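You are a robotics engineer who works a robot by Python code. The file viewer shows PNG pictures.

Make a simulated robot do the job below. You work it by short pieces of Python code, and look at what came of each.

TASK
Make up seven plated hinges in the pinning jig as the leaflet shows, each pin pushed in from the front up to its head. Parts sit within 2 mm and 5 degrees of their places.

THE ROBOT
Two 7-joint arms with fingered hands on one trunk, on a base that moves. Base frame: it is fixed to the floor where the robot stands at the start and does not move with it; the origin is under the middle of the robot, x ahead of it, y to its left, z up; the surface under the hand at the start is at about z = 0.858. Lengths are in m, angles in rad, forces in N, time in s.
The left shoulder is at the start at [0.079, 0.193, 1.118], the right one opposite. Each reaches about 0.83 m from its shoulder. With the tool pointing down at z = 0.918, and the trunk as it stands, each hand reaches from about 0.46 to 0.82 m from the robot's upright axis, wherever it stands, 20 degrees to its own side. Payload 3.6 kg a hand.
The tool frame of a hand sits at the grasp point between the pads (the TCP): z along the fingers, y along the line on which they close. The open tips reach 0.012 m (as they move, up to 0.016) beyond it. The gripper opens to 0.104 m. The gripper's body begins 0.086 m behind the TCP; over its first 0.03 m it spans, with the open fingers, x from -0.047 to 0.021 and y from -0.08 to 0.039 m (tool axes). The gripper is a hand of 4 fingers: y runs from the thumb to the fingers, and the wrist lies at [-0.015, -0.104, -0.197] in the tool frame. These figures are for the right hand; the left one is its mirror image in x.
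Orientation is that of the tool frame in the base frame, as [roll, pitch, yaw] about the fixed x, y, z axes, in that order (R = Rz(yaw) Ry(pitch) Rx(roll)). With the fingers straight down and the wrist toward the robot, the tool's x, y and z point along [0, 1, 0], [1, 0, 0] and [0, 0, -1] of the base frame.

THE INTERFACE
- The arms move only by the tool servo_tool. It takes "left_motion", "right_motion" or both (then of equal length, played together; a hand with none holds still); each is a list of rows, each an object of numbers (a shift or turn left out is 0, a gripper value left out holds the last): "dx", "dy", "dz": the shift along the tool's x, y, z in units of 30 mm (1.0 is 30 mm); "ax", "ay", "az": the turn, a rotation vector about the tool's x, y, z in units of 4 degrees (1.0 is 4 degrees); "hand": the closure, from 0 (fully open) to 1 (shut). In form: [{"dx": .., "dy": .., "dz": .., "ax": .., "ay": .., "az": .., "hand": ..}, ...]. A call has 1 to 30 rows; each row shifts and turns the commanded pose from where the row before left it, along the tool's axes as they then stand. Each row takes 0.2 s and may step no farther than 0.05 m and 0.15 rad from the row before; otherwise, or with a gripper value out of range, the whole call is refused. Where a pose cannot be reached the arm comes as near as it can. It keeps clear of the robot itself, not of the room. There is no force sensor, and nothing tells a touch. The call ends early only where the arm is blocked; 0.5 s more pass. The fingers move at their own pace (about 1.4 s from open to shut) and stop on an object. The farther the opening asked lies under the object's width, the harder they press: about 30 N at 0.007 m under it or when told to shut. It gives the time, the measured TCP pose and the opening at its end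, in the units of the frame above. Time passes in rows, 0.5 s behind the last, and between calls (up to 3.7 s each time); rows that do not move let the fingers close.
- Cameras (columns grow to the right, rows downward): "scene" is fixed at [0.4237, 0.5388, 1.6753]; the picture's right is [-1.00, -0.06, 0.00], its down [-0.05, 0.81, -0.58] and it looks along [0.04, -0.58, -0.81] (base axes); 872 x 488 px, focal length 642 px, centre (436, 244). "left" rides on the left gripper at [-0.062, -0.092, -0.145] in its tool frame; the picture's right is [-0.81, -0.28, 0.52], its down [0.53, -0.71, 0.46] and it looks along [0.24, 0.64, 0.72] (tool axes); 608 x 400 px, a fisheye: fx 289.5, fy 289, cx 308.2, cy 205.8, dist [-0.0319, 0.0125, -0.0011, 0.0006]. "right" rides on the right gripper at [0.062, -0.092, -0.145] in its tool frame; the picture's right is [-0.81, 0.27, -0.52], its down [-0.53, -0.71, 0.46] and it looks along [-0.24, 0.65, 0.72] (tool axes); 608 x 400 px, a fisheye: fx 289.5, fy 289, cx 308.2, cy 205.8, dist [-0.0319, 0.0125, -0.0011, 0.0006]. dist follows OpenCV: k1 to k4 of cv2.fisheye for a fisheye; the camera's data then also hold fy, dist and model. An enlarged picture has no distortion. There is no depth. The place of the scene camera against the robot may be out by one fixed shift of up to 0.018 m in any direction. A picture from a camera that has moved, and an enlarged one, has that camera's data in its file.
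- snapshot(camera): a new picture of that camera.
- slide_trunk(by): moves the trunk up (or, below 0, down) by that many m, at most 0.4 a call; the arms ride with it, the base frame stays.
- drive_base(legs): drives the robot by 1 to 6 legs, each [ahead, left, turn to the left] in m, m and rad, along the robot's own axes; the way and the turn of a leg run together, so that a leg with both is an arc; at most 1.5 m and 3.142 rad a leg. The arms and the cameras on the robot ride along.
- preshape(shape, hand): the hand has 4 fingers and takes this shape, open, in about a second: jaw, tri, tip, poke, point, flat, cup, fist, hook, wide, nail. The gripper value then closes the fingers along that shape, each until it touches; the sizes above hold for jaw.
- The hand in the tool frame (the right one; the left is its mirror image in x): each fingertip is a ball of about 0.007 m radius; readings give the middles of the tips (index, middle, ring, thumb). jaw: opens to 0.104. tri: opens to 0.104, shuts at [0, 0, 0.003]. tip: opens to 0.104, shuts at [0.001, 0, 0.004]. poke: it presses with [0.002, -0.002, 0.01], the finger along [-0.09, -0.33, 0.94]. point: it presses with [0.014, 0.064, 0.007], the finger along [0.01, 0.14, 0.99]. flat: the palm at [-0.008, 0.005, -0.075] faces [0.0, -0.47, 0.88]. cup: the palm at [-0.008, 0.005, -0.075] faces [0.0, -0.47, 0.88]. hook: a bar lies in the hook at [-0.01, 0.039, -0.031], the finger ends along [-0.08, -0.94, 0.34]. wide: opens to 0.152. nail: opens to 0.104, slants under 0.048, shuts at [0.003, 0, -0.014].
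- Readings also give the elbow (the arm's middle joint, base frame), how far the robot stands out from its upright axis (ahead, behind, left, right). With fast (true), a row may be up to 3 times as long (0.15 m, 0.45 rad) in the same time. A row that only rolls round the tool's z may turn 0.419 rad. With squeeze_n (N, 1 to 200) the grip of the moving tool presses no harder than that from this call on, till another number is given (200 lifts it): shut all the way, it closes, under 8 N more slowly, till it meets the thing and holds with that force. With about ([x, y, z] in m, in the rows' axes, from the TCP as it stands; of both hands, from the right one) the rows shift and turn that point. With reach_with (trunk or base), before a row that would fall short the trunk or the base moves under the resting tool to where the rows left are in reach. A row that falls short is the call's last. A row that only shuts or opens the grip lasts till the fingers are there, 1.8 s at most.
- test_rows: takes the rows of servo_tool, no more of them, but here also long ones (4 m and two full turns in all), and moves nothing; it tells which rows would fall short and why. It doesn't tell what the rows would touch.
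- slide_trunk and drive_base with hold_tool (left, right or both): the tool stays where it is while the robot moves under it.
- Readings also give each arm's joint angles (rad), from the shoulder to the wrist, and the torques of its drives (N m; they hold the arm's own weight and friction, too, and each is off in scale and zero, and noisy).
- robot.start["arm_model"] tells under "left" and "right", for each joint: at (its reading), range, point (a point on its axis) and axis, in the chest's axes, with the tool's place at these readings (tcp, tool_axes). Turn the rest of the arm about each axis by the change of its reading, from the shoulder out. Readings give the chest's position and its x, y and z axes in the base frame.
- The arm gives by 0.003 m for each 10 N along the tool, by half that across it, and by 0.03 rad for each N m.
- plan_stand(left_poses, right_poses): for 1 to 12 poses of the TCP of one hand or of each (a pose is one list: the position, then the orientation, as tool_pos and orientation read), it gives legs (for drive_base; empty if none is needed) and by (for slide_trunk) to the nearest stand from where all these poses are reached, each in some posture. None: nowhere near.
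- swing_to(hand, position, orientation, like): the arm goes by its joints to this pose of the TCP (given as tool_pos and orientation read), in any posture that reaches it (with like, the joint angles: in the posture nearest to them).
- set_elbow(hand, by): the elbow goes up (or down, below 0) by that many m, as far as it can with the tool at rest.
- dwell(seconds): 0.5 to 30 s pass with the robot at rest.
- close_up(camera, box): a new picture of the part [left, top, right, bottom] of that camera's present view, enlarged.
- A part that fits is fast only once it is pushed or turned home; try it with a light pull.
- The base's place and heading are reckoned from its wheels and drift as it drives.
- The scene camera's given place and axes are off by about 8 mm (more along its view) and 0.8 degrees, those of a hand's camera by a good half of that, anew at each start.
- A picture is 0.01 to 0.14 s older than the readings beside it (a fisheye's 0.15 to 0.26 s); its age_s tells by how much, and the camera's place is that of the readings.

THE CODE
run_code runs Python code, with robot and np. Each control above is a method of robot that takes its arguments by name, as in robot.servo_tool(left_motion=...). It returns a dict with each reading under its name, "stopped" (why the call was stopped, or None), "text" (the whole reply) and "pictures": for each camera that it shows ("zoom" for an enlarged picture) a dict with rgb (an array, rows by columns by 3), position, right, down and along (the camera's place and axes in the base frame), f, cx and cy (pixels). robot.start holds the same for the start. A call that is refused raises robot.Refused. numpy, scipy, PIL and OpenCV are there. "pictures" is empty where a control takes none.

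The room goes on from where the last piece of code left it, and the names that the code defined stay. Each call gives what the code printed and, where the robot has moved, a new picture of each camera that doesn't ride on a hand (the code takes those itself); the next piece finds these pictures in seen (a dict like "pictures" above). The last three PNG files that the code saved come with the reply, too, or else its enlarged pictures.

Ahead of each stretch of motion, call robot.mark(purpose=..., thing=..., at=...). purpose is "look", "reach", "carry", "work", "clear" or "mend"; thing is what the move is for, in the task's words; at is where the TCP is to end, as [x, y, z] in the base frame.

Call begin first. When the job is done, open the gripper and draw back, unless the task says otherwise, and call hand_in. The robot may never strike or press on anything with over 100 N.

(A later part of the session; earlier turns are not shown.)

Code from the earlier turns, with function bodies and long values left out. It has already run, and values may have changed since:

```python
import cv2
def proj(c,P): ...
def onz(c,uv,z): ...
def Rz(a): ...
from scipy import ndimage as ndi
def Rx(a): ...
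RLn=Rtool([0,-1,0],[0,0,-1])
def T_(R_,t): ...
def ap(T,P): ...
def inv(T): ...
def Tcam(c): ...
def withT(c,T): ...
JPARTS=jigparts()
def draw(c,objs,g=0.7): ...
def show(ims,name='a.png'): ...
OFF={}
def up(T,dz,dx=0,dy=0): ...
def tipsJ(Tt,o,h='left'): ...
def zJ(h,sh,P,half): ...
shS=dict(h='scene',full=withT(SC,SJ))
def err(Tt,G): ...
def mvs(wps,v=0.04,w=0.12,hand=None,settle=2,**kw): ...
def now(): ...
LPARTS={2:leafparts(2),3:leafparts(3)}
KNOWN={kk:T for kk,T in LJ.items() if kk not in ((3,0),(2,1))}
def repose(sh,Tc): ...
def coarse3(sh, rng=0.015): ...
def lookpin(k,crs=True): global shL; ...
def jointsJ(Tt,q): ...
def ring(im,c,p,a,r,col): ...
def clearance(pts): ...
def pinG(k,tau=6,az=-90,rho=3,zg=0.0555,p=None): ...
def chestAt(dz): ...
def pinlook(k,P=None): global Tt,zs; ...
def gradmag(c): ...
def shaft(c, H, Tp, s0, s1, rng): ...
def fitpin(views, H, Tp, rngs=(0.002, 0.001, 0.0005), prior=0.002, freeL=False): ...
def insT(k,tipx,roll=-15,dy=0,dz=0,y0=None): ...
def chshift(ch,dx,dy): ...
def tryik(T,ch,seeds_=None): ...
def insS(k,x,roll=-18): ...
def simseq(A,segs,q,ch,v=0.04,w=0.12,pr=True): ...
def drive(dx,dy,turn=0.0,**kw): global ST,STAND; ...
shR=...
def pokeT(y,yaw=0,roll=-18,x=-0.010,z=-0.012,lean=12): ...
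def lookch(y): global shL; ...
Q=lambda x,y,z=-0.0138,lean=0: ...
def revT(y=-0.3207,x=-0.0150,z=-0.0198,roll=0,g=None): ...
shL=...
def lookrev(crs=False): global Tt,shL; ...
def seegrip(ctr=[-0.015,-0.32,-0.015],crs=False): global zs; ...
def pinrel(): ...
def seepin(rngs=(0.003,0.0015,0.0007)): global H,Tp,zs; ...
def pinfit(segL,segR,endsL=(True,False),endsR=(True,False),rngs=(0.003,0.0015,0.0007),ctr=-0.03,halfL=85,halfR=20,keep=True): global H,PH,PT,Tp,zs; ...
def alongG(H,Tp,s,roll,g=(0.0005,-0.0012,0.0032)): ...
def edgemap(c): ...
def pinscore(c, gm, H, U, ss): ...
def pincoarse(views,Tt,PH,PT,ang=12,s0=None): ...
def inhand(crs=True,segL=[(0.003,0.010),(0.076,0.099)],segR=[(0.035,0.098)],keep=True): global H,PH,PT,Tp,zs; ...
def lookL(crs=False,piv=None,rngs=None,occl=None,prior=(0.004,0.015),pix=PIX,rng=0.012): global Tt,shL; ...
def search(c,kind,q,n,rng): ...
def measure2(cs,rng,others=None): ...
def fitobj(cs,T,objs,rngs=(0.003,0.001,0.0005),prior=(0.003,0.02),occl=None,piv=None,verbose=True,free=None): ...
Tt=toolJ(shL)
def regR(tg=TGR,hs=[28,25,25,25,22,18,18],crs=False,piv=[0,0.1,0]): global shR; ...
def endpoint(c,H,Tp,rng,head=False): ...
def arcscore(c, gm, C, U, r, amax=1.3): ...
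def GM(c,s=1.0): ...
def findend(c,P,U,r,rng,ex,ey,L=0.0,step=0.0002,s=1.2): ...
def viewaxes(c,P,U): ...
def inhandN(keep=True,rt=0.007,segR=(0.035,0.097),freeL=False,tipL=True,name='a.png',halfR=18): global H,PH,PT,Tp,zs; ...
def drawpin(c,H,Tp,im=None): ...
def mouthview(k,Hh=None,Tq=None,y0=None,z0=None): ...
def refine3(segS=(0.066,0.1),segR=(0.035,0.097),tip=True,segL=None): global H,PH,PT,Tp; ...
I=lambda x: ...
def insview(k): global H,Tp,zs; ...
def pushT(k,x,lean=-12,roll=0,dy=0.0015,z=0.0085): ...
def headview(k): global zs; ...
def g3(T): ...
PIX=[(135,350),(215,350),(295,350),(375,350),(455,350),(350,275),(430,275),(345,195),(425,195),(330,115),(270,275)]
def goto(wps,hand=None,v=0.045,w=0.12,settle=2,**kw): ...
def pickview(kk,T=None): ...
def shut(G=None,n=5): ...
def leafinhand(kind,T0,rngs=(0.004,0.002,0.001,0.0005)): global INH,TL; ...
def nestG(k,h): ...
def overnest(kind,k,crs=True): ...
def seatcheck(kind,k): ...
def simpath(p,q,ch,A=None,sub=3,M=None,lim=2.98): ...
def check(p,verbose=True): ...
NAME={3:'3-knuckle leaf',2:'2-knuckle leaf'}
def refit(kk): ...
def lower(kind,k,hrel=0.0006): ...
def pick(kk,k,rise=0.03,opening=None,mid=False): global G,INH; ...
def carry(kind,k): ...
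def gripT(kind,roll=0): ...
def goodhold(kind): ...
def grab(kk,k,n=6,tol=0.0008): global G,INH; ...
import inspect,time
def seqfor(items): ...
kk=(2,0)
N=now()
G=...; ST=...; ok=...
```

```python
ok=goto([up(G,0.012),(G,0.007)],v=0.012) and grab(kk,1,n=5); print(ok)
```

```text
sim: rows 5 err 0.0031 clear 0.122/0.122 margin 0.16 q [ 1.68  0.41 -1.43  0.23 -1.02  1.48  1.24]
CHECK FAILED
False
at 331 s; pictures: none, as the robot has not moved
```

```python
drive(0.025,0.0,hold_tool='left'); lookL(True); refit(kk); G=KNOWN[kk]@gripT(2); err(Tt,G); regR(crs=True)
ok=goto([up(G,0.012),(G,0.007)],v=0.012) and grab(kk,1,n=5); print(ok)
```

```text
stopped None base J [-0.283 -0.006] hd 0.042
  coarse [ 5. -2.  1.]
  fit n=197 holes=0 med=0.008mm d [-0.    0.98 -1.73] [-0.38 -0.05  0.18] sd [6.   0.33 0.46]
  fit n=112 holes=0 med=0.022mm d [0.   0.31 0.53] [-0.01  0.01 -0.02] sd [4.5  0.56 0.96]
  at [264.48 276.99  -3.21] off goal mm [-11.97  -0.56  20.43] deg [-0.03 -0.    0.08]
  coarse [2. 1. 2.]
  fit n=4994 holes=29 med=0.069mm d [-0.31 -0.95 -1.94] [ 0.11 -0.02 -0.  ] sd [0.02 0.08 0.06]
  sim: rows 5 err 0.0001 clear 0.124/0.124 margin 0.59 q [ 1.64  0.6  -1.44  0.62 -1.02  1.38  1.4 ]
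left t=334.1 J [283.936  278.9177 -23.1159] err mm [ 0.05 -2.64  5.43] deg [-0.6   0.01 -0.04] w 0.0303 stopped None
  fit n=8 holes=0 med=0.027mm d [ 0.   -1.09 -1.37] [-0.17 -0.83 -0.37] sd [6.   3.01 4.68]
  fit n=4 holes=0 med=0.000mm d [ 0.   -0.05  0.  ] [0.   0.   0.06] sd [4.5  1.06 1.48]
  at [276.47 278.64 -22.26] off goal mm [0.02 1.13 1.37] deg [0.17 0.83 0.31]
  tips in leaf [[0.9, 4.2, 7.7], [12.5, 28.6, 40.6], [-0.1, 47.9, 7.8]]
left t=335.1 J [284.2698 278.6551 -22.917 ] err mm [ 0.49 -1.81  7.  ] deg [-0.59 -0.31  0.03] w 0.0298 stopped None
  fit n=6 holes=0 med=0.001mm d [-0.   -0.23  0.43] [-0.05  0.01 -0.01] sd [6.   2.37 3.52]
  fit n=5 holes=0 med=0.001mm d [-0.31 -0.13 -0.01] [ 0.   -0.   -0.05] sd [1.15 1.09 1.46]
  at [276.45 277.73 -24.06] off goal mm [ 0.31  0.35 -0.42] deg [ 0.05 -0.    0.06]
  tips in leaf [[1.4, 4.0, 5.8], [12.1, 27.9, 39.0], [0.1, 47.1, 5.9]]
left t=337.2 J [284.4227 281.506  -29.112 ] err mm [0.99 0.99 0.8 ] deg [0.15 0.06 0.1 ] w 0.0143 stopped None
left t=339.1 J [283.8448 279.7951 -14.3141] err mm [ 0.38 -0.71  1.6 ] deg [0.03 0.08 0.1 ] w 0.0001 stopped None
  fit n=131 holes=0 med=0.008mm d [-0.    2.94  0.43] [0.16 0.84 0.36] sd [6.   3.18 2.93]
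  fit n=29 holes=0 med=0.031mm d [-2.89 -0.8  -6.49] [ 0.27 -0.9   2.63] sd [0.47 1.59 4.33]
  tool in leaf [ 6.02 25.57 -2.56] [-0.23  0.89 -2.57] tips [[2.7, 21.6, 11.6], [3.8, 31.5, 12.8]]
  held: off 7.0 mm 2.7 deg, lowest corner 6.4 over battens
  holes 0 width 0.0001
False
at 339 s; pictures: scene, a.png
```

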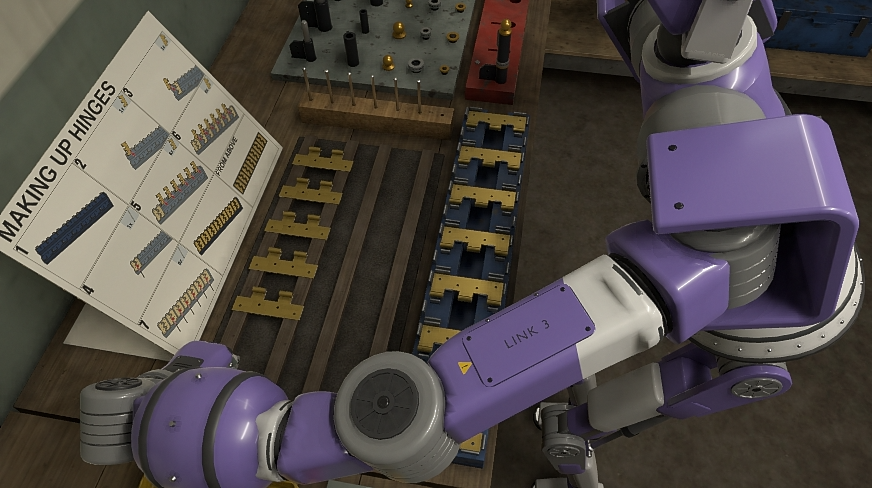

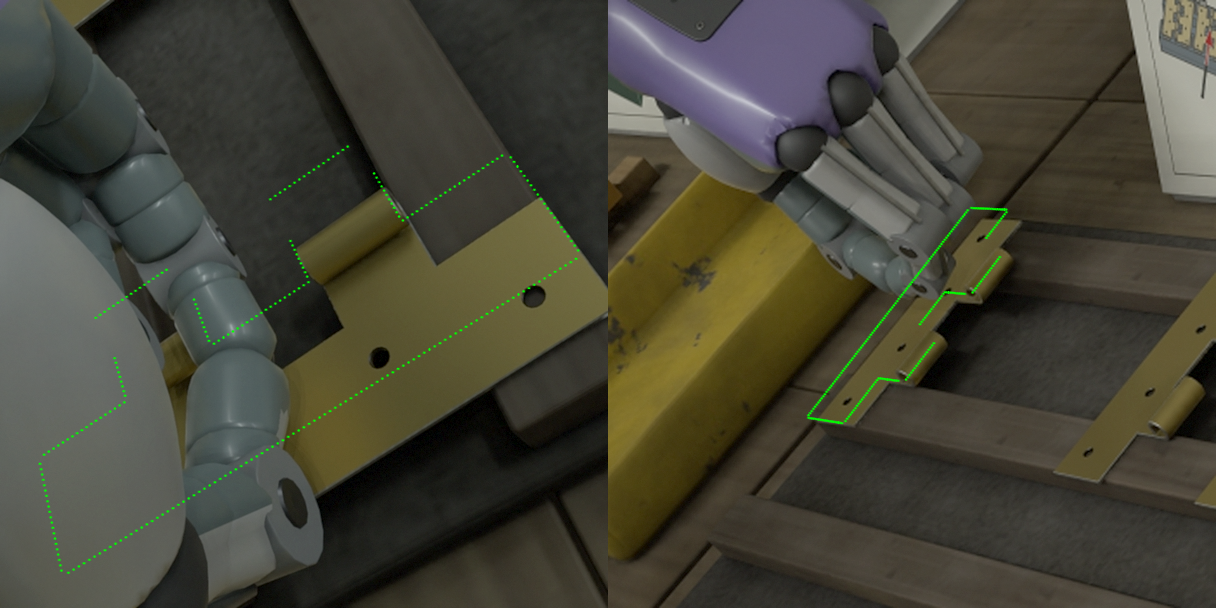

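```python
print(PIX)
T0=T_(np.eye(3),[0.274,0.2524,-0.016])
z2=zJ('right',shR,ap(T0,[0,0.016,0.003]),20)
T1=fitobj([z2],T0,[(2,np.eye(4))],(0.003,0.0015,0.0008),prior=(0.003,0.003,0.0005,0.003,0.003,0.03),piv=[0,0.018,0]); print(np.round(T1,4))
c0=robot.snapshot(camera='left')['pictures']['left']
show([draw(z2,[(2,T1,(0,255,0))]),cv2.resize(c0['rgb'],None,fx=1.52,fy=1.52)])
```

```text
[(135, 350), (215, 350), (295, 350), (375, 350), (455, 350), (350, 275), (430, 275), (345, 195), (425, 195), (330, 115), (270, 275)]
  fit n=132 holes=3 med=0.035mm d [ 1.    3.49 -0.07] [-0.02  0.04  2.47] sd [0.56 1.35 0.66]
[[ 0.9991 -0.0432  0.0006  0.2758]
 [ 0.0432  0.9991  0.0004  0.2559]
 [-0.0007 -0.0004  1.     -0.0161]
 [ 0.      0.      0.      1.    ]]
at 339 s; pictures: a.png
```

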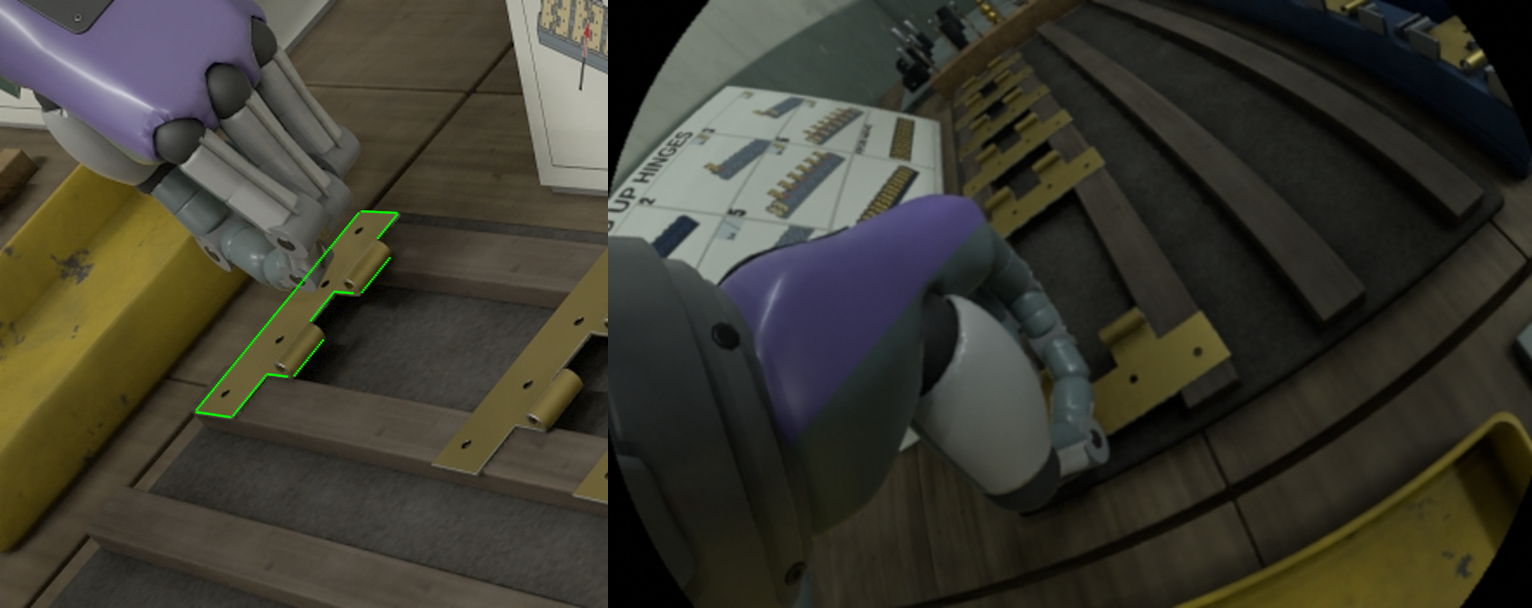

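```python
KNOWN[kk]=T_(Rz(np.arctan2(T1[1,0],T1[0,0])),[T1[0,3],T1[1,3],-0.016])
src=inspect.getsource(fitobj).replace("    if verbose: print(","    FIT.update(n=sum(len(e[1]) for e in E),holes=len(Hs),sd=sd,med=np.median(np.abs(s.fun))*sg*1000)\n    if verbose: print(")
FIT={}; exec(src); SRC={'fitobj':src}
def coarse3(sh,rng=0.015):
    c=sh['full']; f=c['rgb'].astype(np.float32); Y=cv2.GaussianBlur(np.clip((f[...,0]+f[...,1])/2-f[...,2]-18,0,15)/15,(0,0),0.8); Bl=cv2.GaussianBlur(np.clip(f[...,2]-f[...,0]-8,0,12)/12,(0,0),0.8)
    g=np.array([(x,y) for x in np.arange(-0.058,0.0581,0.004) for y in np.arange(0.001,0.043,0.003)])
    P=[];Wt=[]
    for kk,T in KNOWN.items():
        sg=-1 if kk[0]==3 else 1; P.append(ap(T,np.c_[g[:,0],sg*g[:,1],np.full(len(g),0.0015)])); ax_=np.abs(g[:,0])
        kn=((ax_<0.01)|(ax_>0.03)) if kk[0]==3 else ((ax_>0.01)&(ax_<0.03))
        w=np.where((ax_>0.05)|(g[:,1]>0.0364),-2.0,np.where((g[:,1]>0.015)|kn,1.0,-1.0 if kk[1]<10 else 0.0)); Wt.append(w)
    P=np.vstack(P); Wt=np.concatenate(Wt)
    PG=JPARTS.mean(1); PB=np.array([(x,y,0) for x in(-0.054,-0.025,0.025,0.054) for y in np.arange(-0.3,0.3,0.004)]); PO=np.array([(x,y,0) for x in(-0.060,0.060) for y in np.arange(-0.3,0.3,0.004)])
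    def samp(im,Pp):
        uv=proj(c,Pp); return ndi.map_coordinates(im,[uv[:,1],uv[:,0]],order=1)
    def score(d): return (samp(Y,P+d)*Wt).sum()*0.3+samp(Bl,PB+d).sum()-2*samp(Bl,PO+d).sum()-6*samp(Bl,PG+d).sum()
    best=np.zeros(3)
    for st,r in ((0.003,rng),(0.001,0.003)):
        ax=np.arange(-r,r+1e-6,st); C=[best+np.array(d) for d in np.stack(np.meshgrid(ax,ax,ax),-1).reshape(-1,3)]
        best=C[int(np.argmax([score(d) for d in C]))]
    repose(sh,T_(np.eye(3),-best)@Tcam(c)); print('  coarse',best*1000)
class Lost(Exception): pass
_lookL=lookL
def lookL(*a,need=True,**k):
    o=OFF['left'].copy(); _lookL(*a,**k)
    if need and (FIT['n']<150 or FIT['holes']<2 and FIT['sd'].max()>0.5):
        OFF['left']=o; raise Lost('left registration lost %s'%FIT)
_refit=refit
def refit(kk):
    T=KNOWN[kk].copy(); _refit(kk)
    if FIT['holes']<2: KNOWN[kk]=T; raise Lost('leaf fit lost %s'%FIT)
lookL(True,rng=0.018); refit(kk); print(np.round(KNOWN[kk],4)); G=KNOWN[kk]@gripT(2); err(Tt,G); pickview(kk)
```

```text
coarse [-6. -1. -0.]
  fit n=295 holes=5 med=0.017mm d [ 1.41  0.76 -0.14] [ 0.    0.1  -0.08] sd [0.14 0.26 0.4 ]
  fit n=192 holes=2 med=0.031mm d [-0.11  0.3   0.56] [-0.01 -0.01  0.08] sd [0.08 0.34 0.58]
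[[ 0.999  -0.0446 -0.0003  0.2757]
 [ 0.0446  0.999   0.0002  0.2562]
 [ 0.0003 -0.0002  1.     -0.0154]
 [ 0.      0.      0.      1.    ]]
  at [281.03 275.04 -10.34] off goal mm [ 3.95 -5.95 13.6 ] deg [-0.11 -0.95 -2.82]
  tips in leaf [[2.3, 14.6, 19.2], [3.5, 24.5, 20.3]]
at 339 s; pictures: a.png
```

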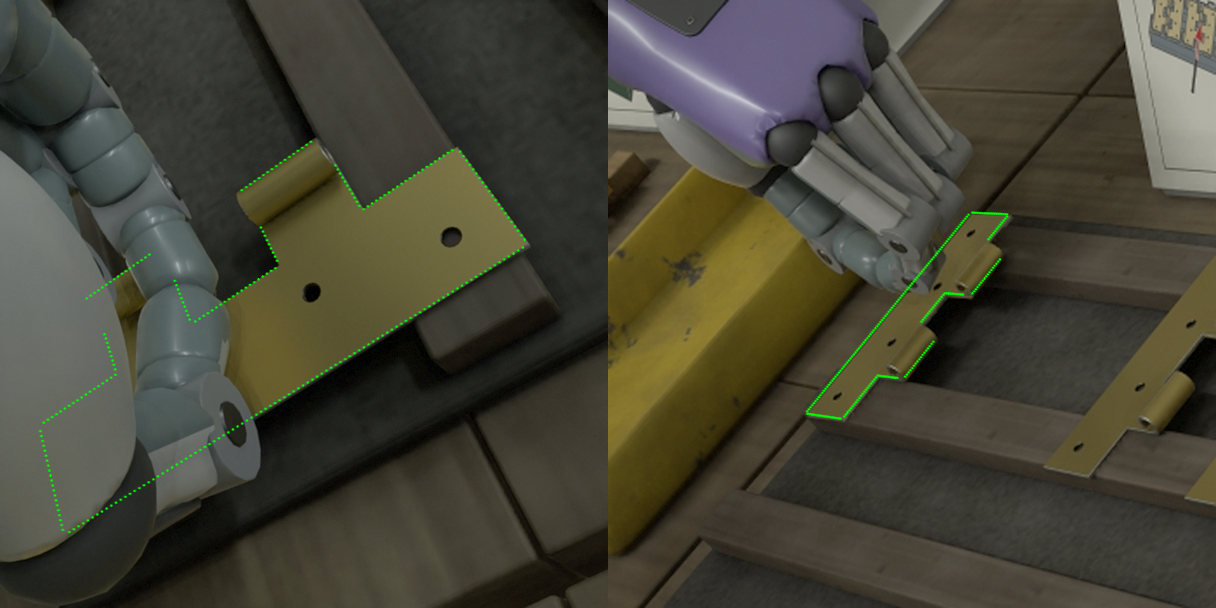

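```python
def gripT(kind,roll=0): return T_(RLn,[0.0027,0.0247,-0.0091]) if kind==2 else T_(Rx(np.radians(2.0))@RLn,[0.0,-0.0163,0.0058])
G=KNOWN[kk]@gripT(2)
robot.mark(purpose='mend',thing=NAME[2],at=ap(OFF['left'],G[:3,3]).tolist())
mvs([up(G,0.0125)],v=0.003,w=0.025,hand=0.030,settle=3)
lookL(True,rng=0.006); refit(kk); G=KNOWN[kk]@gripT(2); err(Tt,G)
ok=np.abs((Tt[:3,3]-G[:3,3])[:2]).max()<0.004 and goto([up(G,0.009),G],v=0.005) and grab(kk,1,n=5); print(ok)
```

```text
left t=340.9 J [281.2221 286.5363 -16.697 ] err mm [ 1.6  -0.06  0.91] deg [-0.2  -0.35  0.03] w 0.0304 stopped None
  coarse [-1. -2.  0.]
  fit n=317 holes=6 med=0.015mm d [1.17 1.94 1.07] [0.21 0.31 0.06] sd [0.12 0.26 0.39]
  fit n=204 holes=3 med=0.022mm d [-0.02  0.07  0.12] [-0.02  0.01  0.03] sd [0.08 0.2  0.32]
  at [277.12 281.05 -13.11] off goal mm [-0.13 -0.02 11.31] deg [-0.18 -0.32 -0.09]
  sim: rows 4 err 0.0000 clear 0.122/0.122 margin 0.66 q [ 1.63  0.65 -1.44  0.7  -1.02  1.33  1.45]
left t=342.2 J [279.9442 287.8158 -27.5924] err mm [0.46 1.31 1.32] deg [ 0.03 -0.04 -0.13] w 0.0304 stopped None
  fit n=252 holes=5 med=0.017mm d [-0.1  -0.99 -0.91] [-0.19 -0.26  0.09] sd [0.12 0.35 0.49]
  fit n=207 holes=3 med=0.020mm d [-0.01 -0.06  0.01] [ 0.02  0.02 -0.07] sd [0.08 0.18 0.26]
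  at [277.36 282.05 -23.51] off goal mm [0.11 1.05 0.9 ] deg [ 0.17  0.24 -0.01]
  tips in leaf [[0.5, 2.6, 5.3], [10.0, 29.6, 38.7], [1.3, 49.0, 6.6]]
left t=342.7 J [281.3579 286.0752 -29.4982] err mm [1.89 0.44 0.32] deg [ 0.23  0.12 -0.08] w 0.0304 stopped None
  fit n=251 holes=5 med=0.016mm d [-0.16 -1.08 -0.64] [-0.19 -0.2   0.02] sd [0.13 0.36 0.5 ]
  fit n=206 holes=3 med=0.036mm d [-0.01  0.01  0.06] [ 0.01  0.   -0.04] sd [0.08 0.18 0.26]
  at [277.42 282.09 -23.77] off goal mm [0.17 1.07 0.58] deg [0.18 0.2  0.01]
  tips in leaf [[0.6, 2.6, 5.0], [10.1, 29.6, 38.4], [1.4, 49.0, 6.3]]
left t=344.6 J [280.0601 286.8258 -29.1945] err mm [0.69 1.34 0.62] deg [ 0.23  0.12 -0.08] w 0.0177 stopped None
left t=346.1 J [280.8212 284.8714 -13.9994] err mm [ 1.18 -0.74  1.82] deg [ 0.29  0.18 -0.08] w 0.0166 stopped None
  fit n=211 holes=4 med=0.010mm d [-0.48  1.96  2.31] [ 0.05 -0.06 -0.07] sd [0.34 0.96 0.91]
  fit n=186 holes=2 med=0.043mm d [-0.15  4.39  0.12] [-1.98  3.26  1.14] sd [0.18 0.4  0.6 ]
  tool in leaf [ 3.61 21.6  -8.33] [ 2.17 -3.07 -1.11] tips [[-0.1, 6.8, 5.6], [-0.1, 38.7, 7.7]]
  held: off 3.3 mm 3.9 deg, lowest corner 9.0 over battens
  holes 2 width 0.0166
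True
at 346 s; pictures: scene, a.png
```

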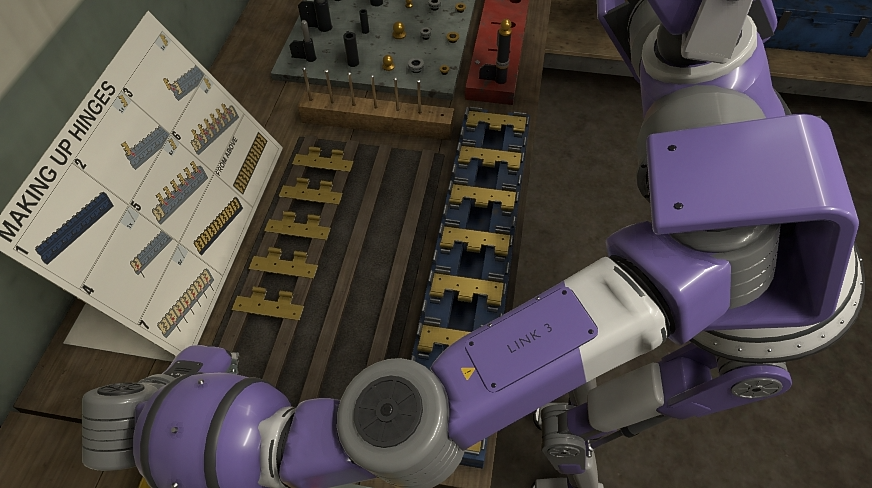

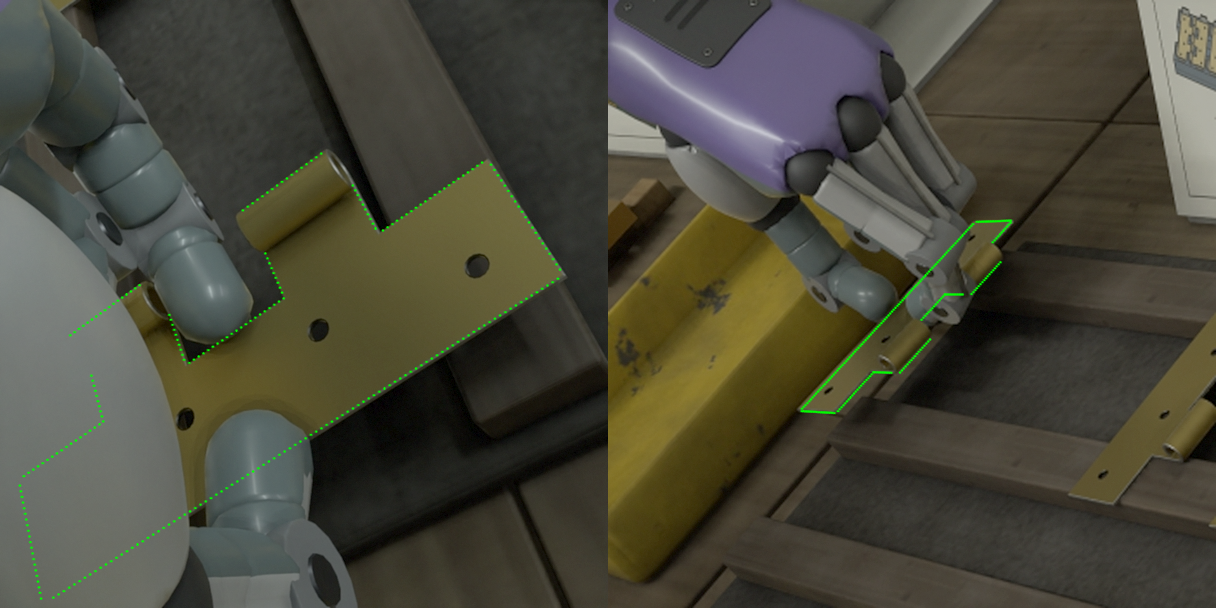

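```python
ok=carry(2,1); print(ok, ST['left_grip_width'])
```

```text
sim: rows 13 err 0.0002 clear 0.141/0.141 margin 0.18 q [ 1.53  1.42 -1.59  2.33 -1.49  0.82  2.22]
left t=349.6 J [  3.7497 194.2874   7.1292] err mm [ 0.87 -2.13  1.3 ] deg [-0.08  0.33  0.13] w 0.0 stopped None
  coarse [-7.  1. -2.]
  fit n=1078 holes=11 med=0.045mm d [1.24 1.39 0.43] [ 0.38 -0.05 -0.21] sd [0.03 0.03 0.09]
  fit n=6 holes=0 med=0.014mm d [ 5.52  4.15 -0.66] [-0.08 -0.4   0.14] sd [2.32 4.85 4.84]
  tool in leaf [-1.96 17.46 -7.66] [ 2.24 -2.68 -1.26] tips [[-6.7, 13.2, 6.0], [-4.5, 23.5, 6.8]]
  at [  8.33 172.31  18.42] off goal mm [ 8.33  1.92 18.42] deg [-0.46 -0.35  0.35]
True 0.0
at 350 s; pictures: scene, a.png
```

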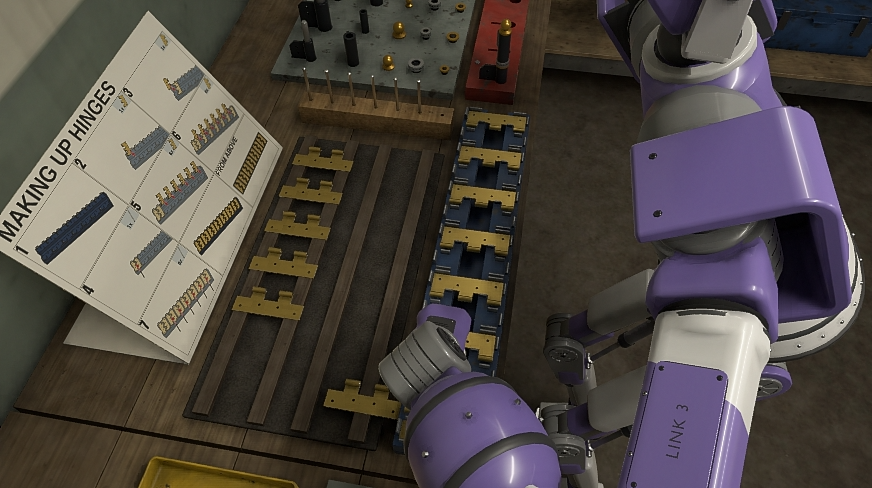

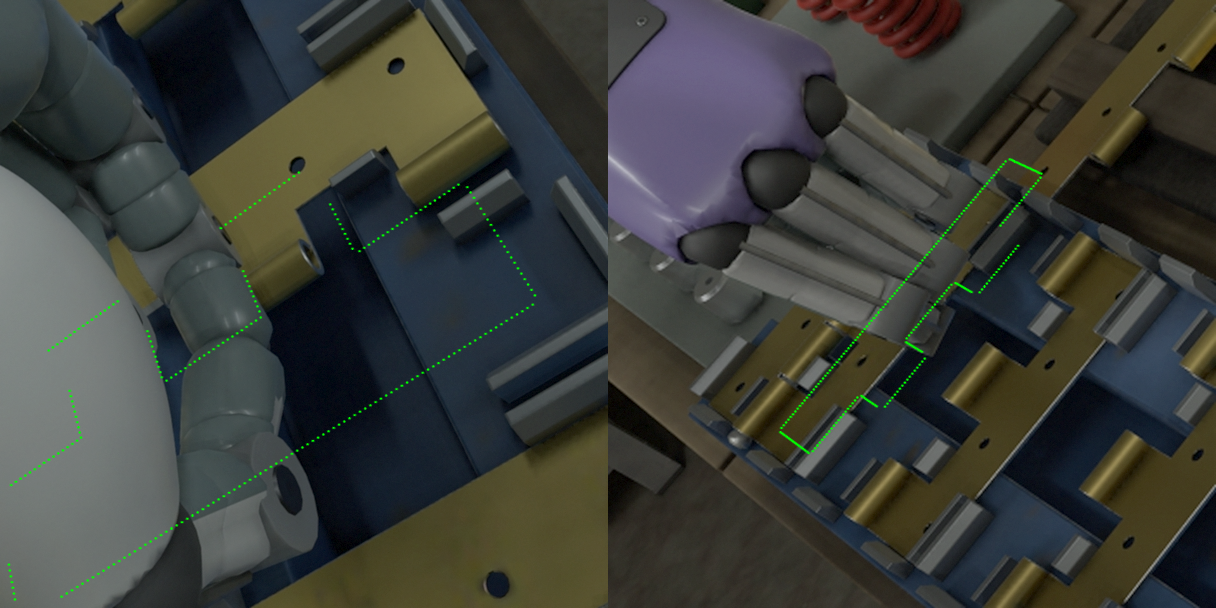

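```python
cS=withT(seen['scene'],Tcam(shS['full']))
for uv in [(325,405),(395,421),(326,391),(345,381),(360,382)]: print(uv,np.round(onz(cS,np.array(uv,float),-0.015),4))
Pc=np.array([0.112,0.235,-0.016])
zS=zJ('scene',shS,Pc,70); zR=zJ('right',shR,Pc,30)
c0=robot.snapshot(camera='left')['pictures']['left']
show([zS['rgb'],zR['rgb']]); show([cv2.resize(c0['rgb'],None,fx=1.52,fy=1.52)],'b.png')
print(LPARTS[2][:,[0,2]] if hasattr(LPARTS[2],'shape') else LPARTS[2])
```

```text
(325, 405) [ 0.1545  0.2609 -0.015 ]
(395, 421) [ 0.0612  0.2661 -0.015 ]
(326, 391) [ 0.1585  0.2423 -0.015 ]
(345, 381) [ 0.1376  0.2246 -0.015 ]
(360, 382) [ 0.1178  0.2225 -0.015 ]
[array([[-0.0497,  0.0131,  0.0015],
       [-0.0497,  0.0131,  0.0015],
       [-0.0497,  0.0363,  0.0015],
       [-0.0497,  0.0363,  0.0015],
       [ 0.0497,  0.0131,  0.0015],
       [ 0.0497,  0.0131,  0.0015],
       [ 0.0497,  0.0363,  0.0015],
       [ 0.0497,  0.0363,  0.0015]]), array([[-0.0293,  0.    ,  0.0015],
       [-0.0293,  0.    ,  0.0015],
       [-0.0293,  0.0141,  0.0015],
       [-0.0293,  0.0141,  0.0015],
       [-0.0105,  0.    ,  0.0015],
       [-0.0105,  0.    ,  0.0015],
       [-0.0105,  0.0141,  0.0015],
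       [-0.0105,  0.0141,  0.0015]]), array([[-0.0293,  0.0037,  0.0043],
       [-0.0293,  0.0035,  0.0054],
       [-0.0293,  0.003 ,  0.0065],
       [-0.0293,  0.0022,  0.0073],
       [-0.0293,  0.0012,  0.0078],
       [-0.0293,  0.    ,  0.008 ],
       [-0.0293, -0.0012,  0.0078],
       [-0.0293, -0.0022,  0.0073],
       [-0.0293, -0.003 ,  0.0065],
       [-0.0293, -0.0035,  0.0054],
       [-0.0293, -0.0037,  0.0043],
       [-0.0293, -0.0035,  0.0031],
       [-0.0293, -0.003 ,  0.0021],
       [-0.0293, -0.0022,  0.0013],
       [-0.0293, -0.0012,  0.0007],
       [-0.0293, -0.    ,  0.0006],
       [-0.0293,  0.0012,  0.0007],
       [-0.0293,  0.0022,  0.0013],
       [-0.0293,  0.003 ,  0.0021],
       [-0.0293,  0.0035,  0.0031],
       [-0.0105,  0.0037,  0.0043],
       [-0.0105,  0.0035,  0.0054],
       [-0.0105,  0.003 ,  0.0065],
       [-0.0105,  0.0022,  0.0073],
       [-0.0105,  0.0012,  0.0078],
       [-0.0105,  0.    ,  0.008 ],
       [-0.0105, -0.0012,  0.0078],
       [-0.0105, -0.0022,  0.0073],
       [-0.0105, -0.003 ,  0.0065],
       [-0.0105, -0.0035,  0.0054],
       [-0.0105, -0.0037,  0.0043],
       [-0.0105, -0.0035,  0.0031],
       [-0.0105, -0.003 ,  0.0021],
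       [-0.0105, -0.0022,  0.0013],
       [-0.0105, -0.0012,  0.0007],
       [-0.0105, -0.    ,  0.0006],
       [-0.0105,  0.0012,  0.0007],
       [-0.0105,  0.0022,  0.0013],
       [-0.0105,  0.003 ,  0.0021],
       [-0.0105,  0.0035,  0.0031]]), array([[0.0105, 0.    , 0.0015],
       [0.0105, 0.    , 0.0015],
       [0.0105, 0.0141, 0.0015],
       [0.0105, 0.0141, 0.0015],
       [0.0293, 0.    , 0.0015],
       [0.0293, 0.    , 0.0015],
       [0.0293, 0.0141, 0.0015],
       [0.0293, 0.0141, 0.0015]]), array([[ 0.0105,  0.0037,  0.0043],
       [ 0.0105,  0.0035,  0.0054],
       [ 0.0105,  0.003 ,  0.0065],
       [ 0.0105,  0.0022,  0.0073],
       [ 0.0105,  0.0012,  0.0078],
       [ 0.0105,  0.    ,  0.008 ],
       [ 0.0105, -0.0012,  0.0078],
       [ 0.0105, -0.0022,  0.0073],
       [ 0.0105, -0.003 ,  0.0065],
       [ 0.0105, -0.0035,  0.0054],
       [ 0.0105, -0.0037,  0.0043],
       [ 0.0105, -0.0035,  0.0031],
       [ 0.0105, -0.003 ,  0.0021],
       [ 0.0105, -0.0022,  0.0013],
       [ 0.0105, -0.0012,  0.0007],
       [ 0.0105, -0.    ,  0.0006],
       [ 0.0105,  0.0012,  0.0007],
       [ 0.0105,  0.0022,  0.0013],
       [ 0.0105,  0.003 ,  0.0021],
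       [ 0.0105,  0.0035,  0.0031],
       [ 0.0293,  0.0037,  0.0043],
       [ 0.0293,  0.0035,  0.0054],
       [ 0.0293,  0.003 ,  0.0065],
       [ 0.0293,  0.0022,  0.0073],
       [ 0.0293,  0.0012,  0.0078],
       [ 0.0293,  0.    ,  0.008 ],
       [ 0.0293, -0.0012,  0.0078],
       [ 0.0293, -0.0022,  0.0073],
       [ 0.0293, -0.003 ,  0.0065],
       [ 0.0293, -0.0035,  0.0054],
       [ 0.0293, -0.0037,  0.0043],
       [ 0.0293, -0.0035,  0.0031],
       [ 0.0293, -0.003 ,  0.0021],
       [ 0.0293, -0.0022,  0.0013],
       [ 0.0293, -0.0012,  0.0007],
       [ 0.0293, -0.    ,  0.0006],
       [ 0.0293,  0.0012,  0.0007],
       [ 0.0293,  0.0022,  0.0013],
       [ 0.0293,  0.003 ,  0.0021],
       [ 0.0293,  0.0035,  0.0031]])]
at 350 s; pictures: a.png, b.png
```

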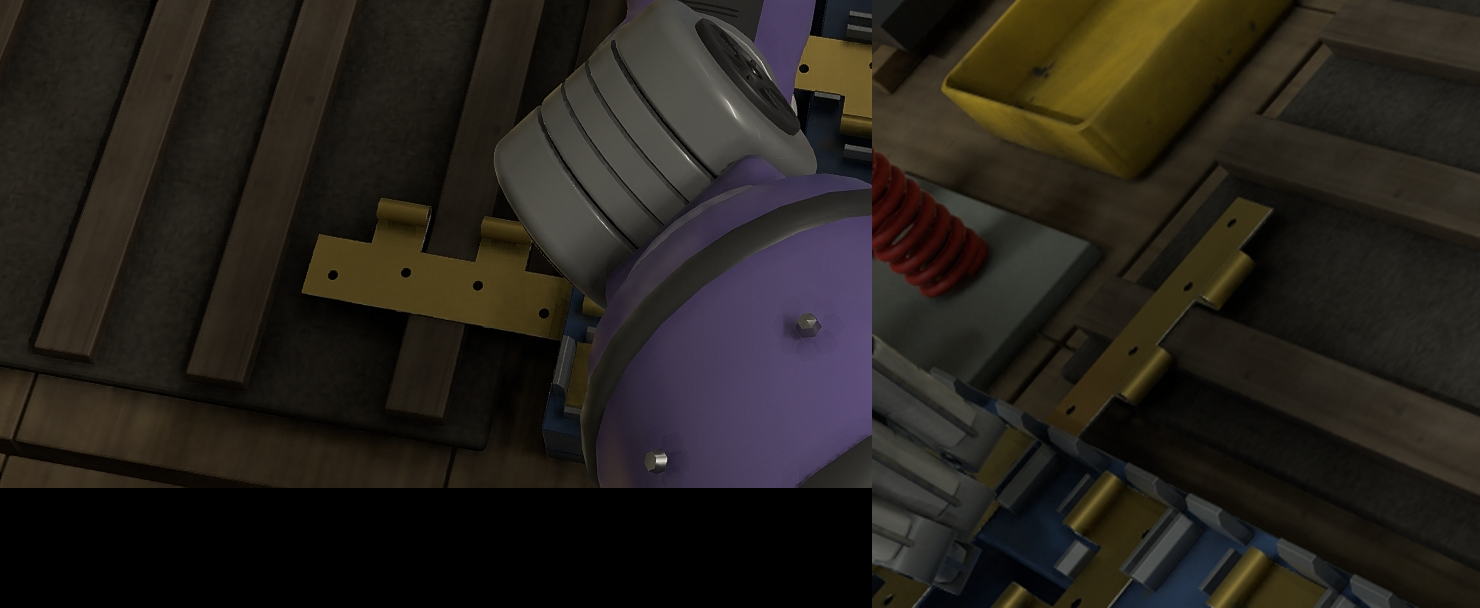

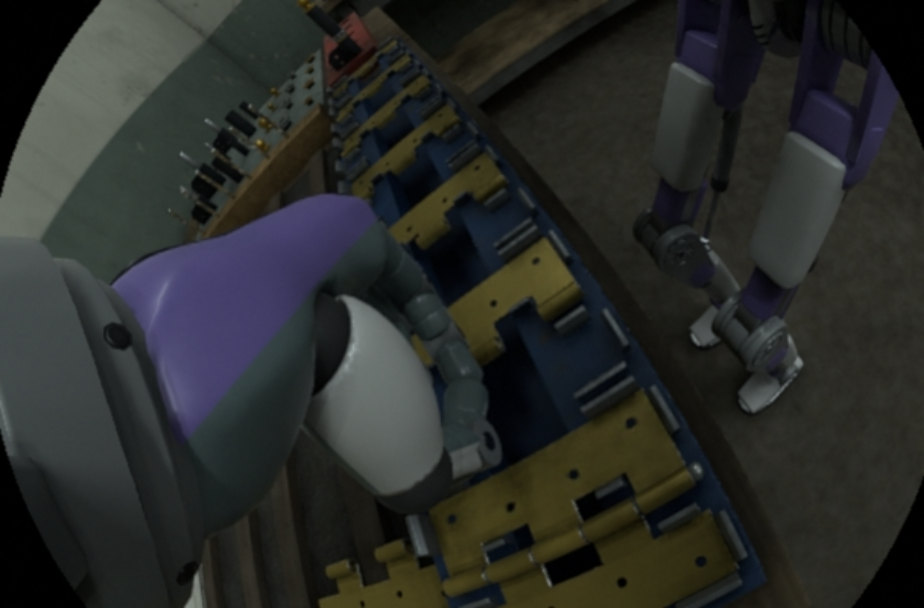

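```python
T0=T_(Rz(np.radians(-2.5)),[0.1065,0.2275,-0.016])
z1=zJ('scene',shS,ap(T0,[0,0.016,0]),55); z2=zJ('right',shR,ap(T0,[0,0.016,0]),22); z3=zJ('left',shL,ap(T0,[0,0.006,0]),60)
T1=fitobj([z1,z2],T0,[(2,np.eye(4))],(0.004,0.002,0.001,0.0006),prior=(0.005,0.005,0.002,0.05,0.05,0.1),piv=[0,0.018,0]); print(np.round(T1,4))
show([draw(z1,[(2,T1,(0,255,0))]),draw(z2,[(2,T1,(0,255,0))])])
for uv in [(450,362),(400,362)]: print(np.round(onz(zS,np.array(uv,float),-0.016),4))
```

```text
fit n=274 holes=4 med=0.031mm d [-0.98 -0.65  0.37] [-0.19  0.05  1.78] sd [0.04 0.03 0.05]
[[ 0.9999  0.0126  0.001   0.106 ]
 [-0.0126  0.9999  0.0032  0.2269]
 [-0.0009 -0.0032  1.     -0.0156]
 [ 0.      0.      0.      1.    ]]
[ 0.0961  0.2781 -0.016 ]
[ 0.114   0.2812 -0.016 ]
at 350 s; pictures: a.png
```

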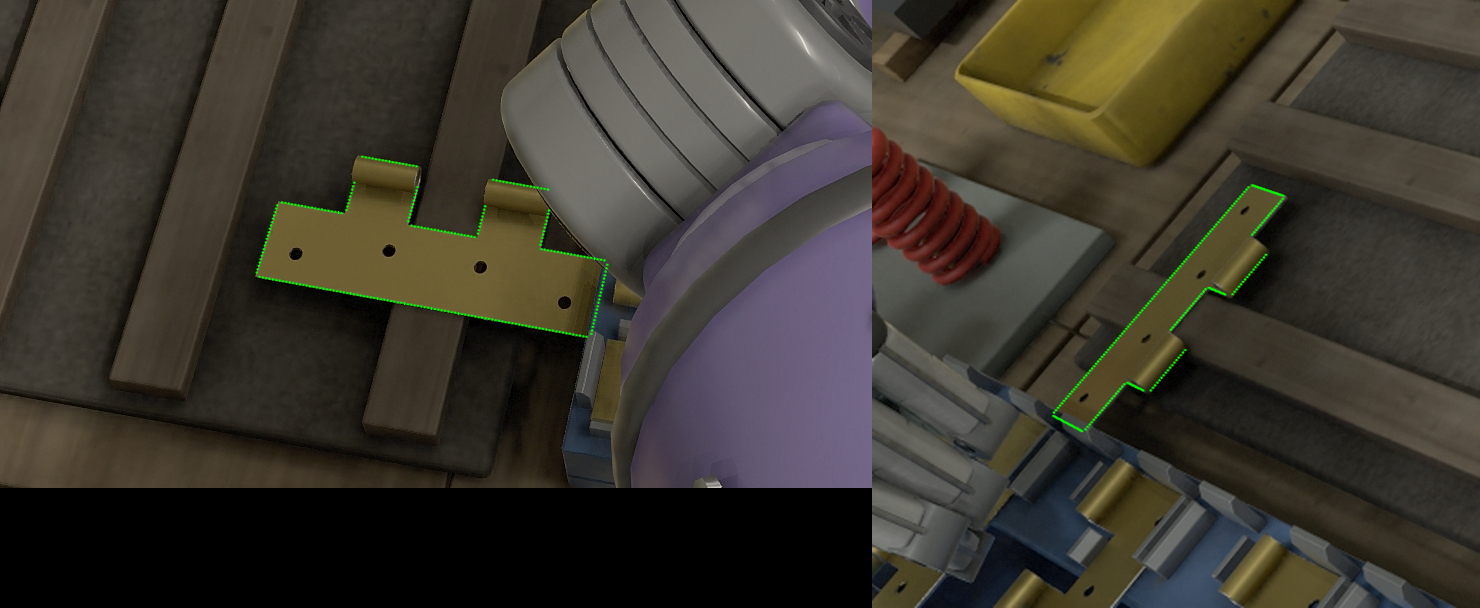

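```python
KNOWN[kk]=T_(Rz(np.arctan2(T1[1,0],T1[0,0])),[T1[0,3],T1[1,3],-0.016])
def gripT(kind,roll=0): return T_(RLn,[0.0029,0.0247,-0.0068]) if kind==2 else T_(Rx(np.radians(2.0))@RLn,[0.0,-0.0163,0.0058])
G=KNOWN[kk]@gripT(2); N=now()
robot.mark(purpose='mend',thing=NAME[2],at=ap(OFF['left'],G[:3,3]).tolist())
ok=goto([(up(N,0.015,0.01),0.015),up(G,0.04,-0.01),(up(G,0.014),0.012)],hand=0.030,v=0.03)
lookL(True); refit(kk); G=KNOWN[kk]@gripT(2); err(Tt,G); pickview(kk); print(ST['left_fingertips'])
```

```text
sim: rows 9 err 0.0001 clear 0.137/0.137 margin 0.18 q [ 1.5   1.24 -1.46  1.79 -1.15  1.02  1.82]
left t=351.9 J [106.0072 257.7225 -14.437 ] err mm [ 0.37 -0.58 -1.13] deg [-0.06  0.19 -0.21] w 0.0295 stopped None
  coarse [ 3. -0.  3.]
  fit n=494 holes=5 med=0.040mm d [-0.49 -0.6  -2.56] [-0.23 -0.16  0.22] sd [0.05 0.17 0.26]
  fit n=163 holes=3 med=0.021mm d [-0.14  0.5   0.63] [-0.01  0.11  0.2 ] sd [0.15 0.26 0.43]
  at [106.75 252.16  -9.23] off goal mm [-2.35  0.11 12.95] deg [ 0.23  0.05 -0.42]
  tips in leaf [[-1.1, 2.1, 19.8], [-0.1, 47.3, 21.6]]
[[-0.0015, 0.0226, -0.0137], [0.0087, -0.0042, -0.0471], [0.0243, -0.0065, -0.0556], [-0.0008, -0.0226, -0.0154]]
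at 352 s; pictures: scene, a.png
```

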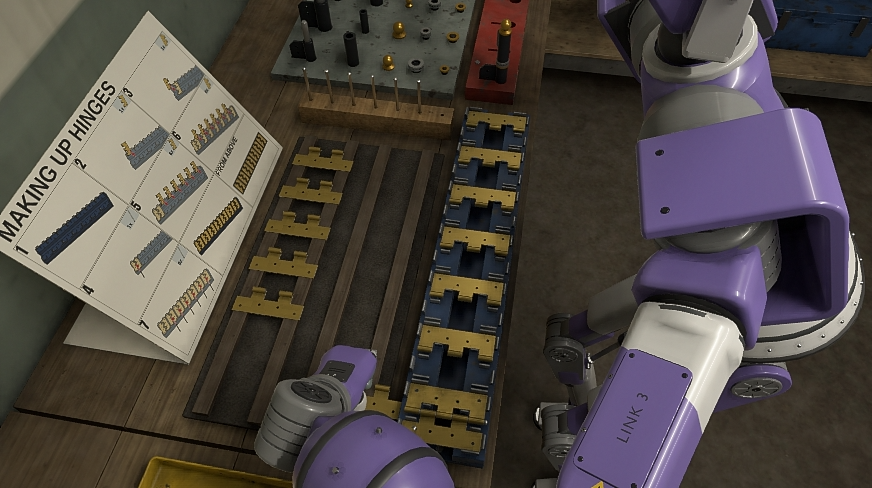

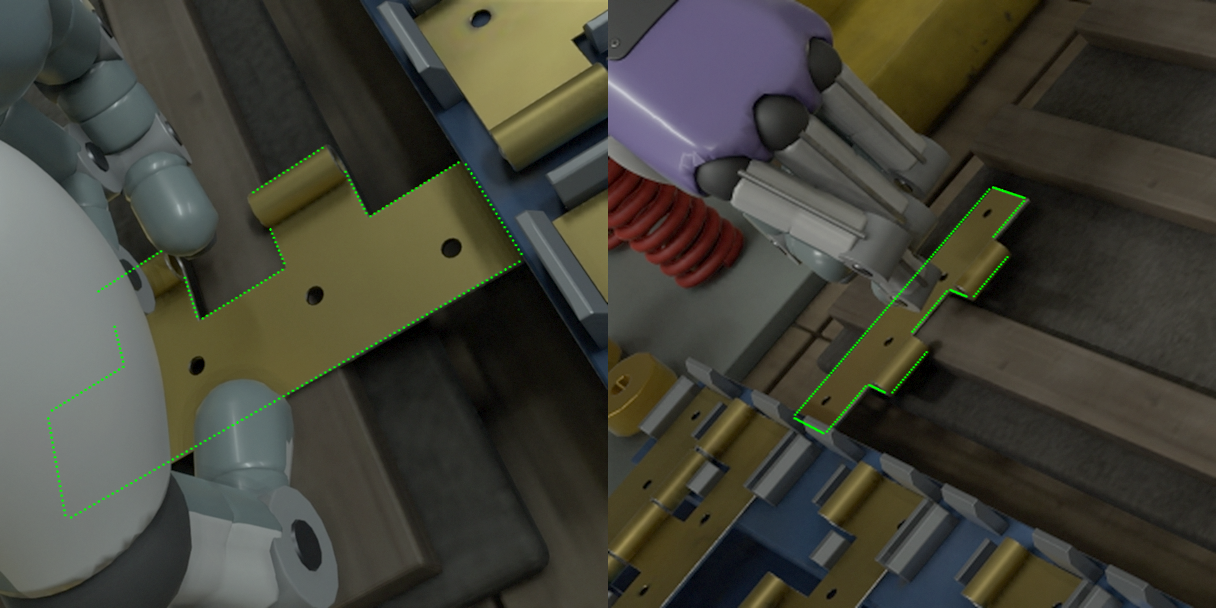

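```python
def gripT(kind,roll=0): return T_(Rx(np.radians(-1.2))@RLn,[0.0022,0.0247,-0.0068]) if kind==2 else T_(Rx(np.radians(2.0))@RLn,[0.0,-0.0163,0.0058])
G=KNOWN[kk]@gripT(2)
ok=goto([up(G,0.008),up(G,-0.0008)],v=0.005)
lookL(); refit(kk); G=KNOWN[kk]@gripT(2); err(Tt,G); print(np.round(KNOWN[kk][:3,3],4)); pickview(kk); print(ST['left_fingertips'],ST['left_joint torques'])
```

```text
sim: rows 5 err 0.0000 clear 0.120/0.120 margin 0.73 q [ 1.49  1.22 -1.51  1.75 -1.1   0.98  1.75]
left t=353.4 J [107.786  257.8579 -25.8399] err mm [ 0.48 -0.36  1.2 ] deg [ 0.3  -0.09  0.01] w 0.0295 stopped None
  fit n=424 holes=4 med=0.035mm d [-0.55 -1.05 -1.47] [-0.26  0.28 -0.11] sd [0.07 0.21 0.28]
  fit n=175 holes=3 med=0.024mm d [-0.   -0.   -0.04] [ 0.03  0.15 -0.1 ] sd [0.15 0.29 0.41]
  at [108.93 253.11 -21.5 ] off goal mm [0.55 1.05 0.72] deg [ 0.22 -0.43  0.21]
[ 0.1059  0.2274 -0.0154]
  tips in leaf [[1.2, 3.4, 8.0], [1.7, 48.6, 8.9]]
[[-0.0015, 0.0226, -0.0137], [0.0087, -0.0042, -0.0471], [0.0243, -0.0065, -0.0556], [-0.0008, -0.0226, -0.0154]] [10.15, 5.14, 6.77, 0.33, 0.59, -0.25, 0.12]
at 353 s; pictures: scene, a.png
```

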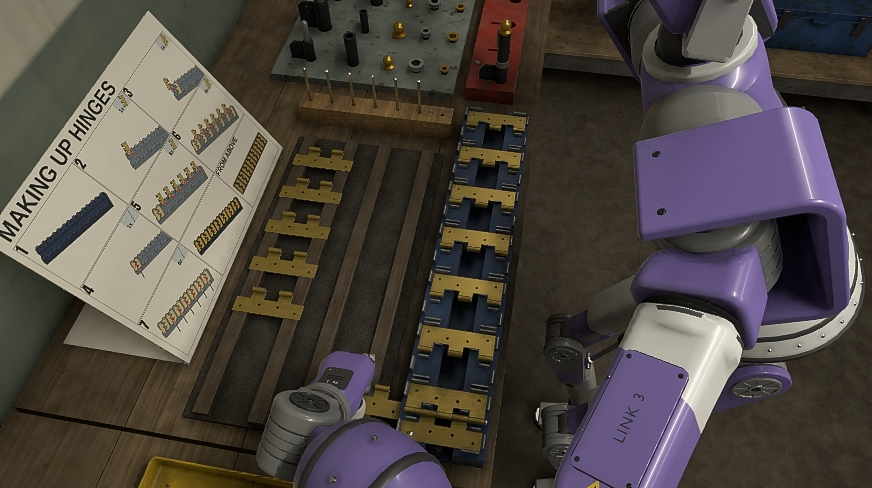

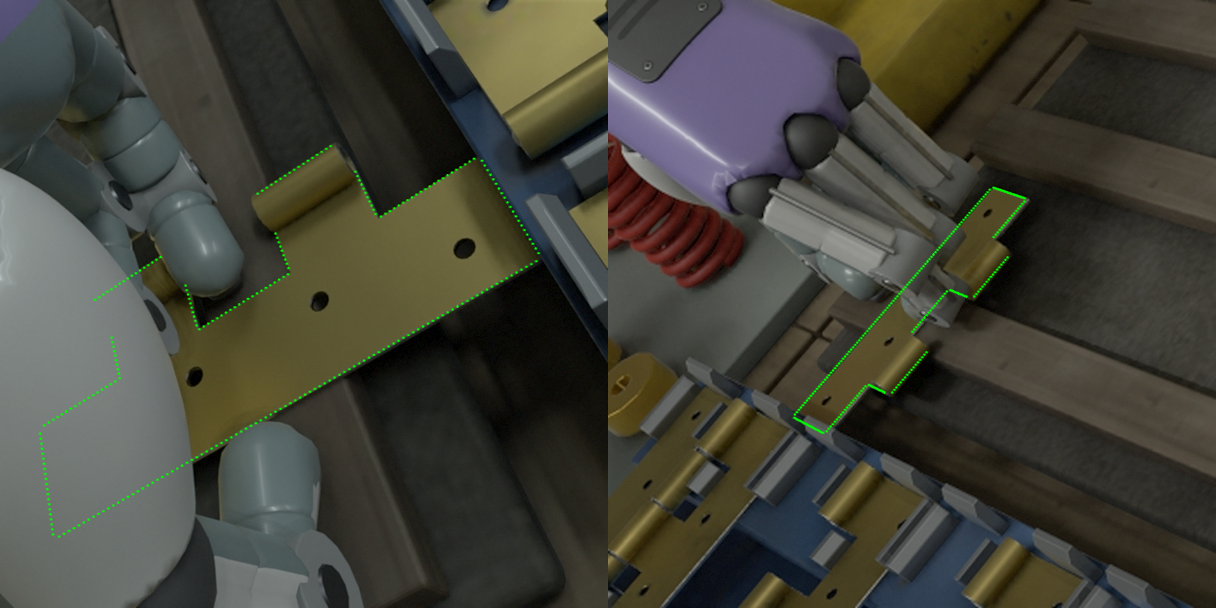

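```python
mvs([up(G,-0.0012,0,-0.0003)],v=0.002,settle=1)
lookL(); refit(kk); G=KNOWN[kk]@gripT(2); err(Tt,G); print(ST['left_fingertips'],ST['left_joint torques'])
tp=tipsJ(Tt,ST); print(np.round(ap(inv(KNOWN[kk]),tp)[[0,3]]*1000,1))
za=zJ('left',shL,tp[0]+[0,0.003,-0.004],25); zb=zJ('left',shL,tp[3]+[0,-0.003,-0.004],25); zc=zJ('right',shR,(tp[0]+tp[3])/2,9)
g=lambda im:(255*(im/255.)**0.6).astype(np.uint8)
show([g(za['rgb']),g(zb['rgb']),g(zc['rgb'])])
```

```text
left t=354.3 J [107.7103 255.9392 -27.7433] err mm [ 0.88 -0.97  1.22] deg [-0.12 -0.23  0.21] w 0.0301 stopped None
  fit n=423 holes=4 med=0.033mm d [-0.31 -0.02 -0.52] [ 0.29  0.07 -0.21] sd [0.07 0.2  0.26]
  fit n=167 holes=3 med=0.037mm d [-0.03  0.06  0.1 ] [ 0.01  0.06 -0.07] sd [0.12 0.25 0.33]
  at [108.69 251.79 -22.9 ] off goal mm [ 0.33 -0.34 -0.78] deg [-0.31 -0.13  0.28]
[[-0.0015, 0.0226, -0.0137], [0.0087, -0.0042, -0.0471], [0.0243, -0.0065, -0.0556], [-0.0008, -0.0226, -0.0154]] [9.1, 5.01, 5.91, 0.52, 0.5, -0.1, 0.11]
[[ 1.1  2.1  6.7]
 [ 1.6 47.4  7.2]]
at 354 s; pictures: scene, a.png
```

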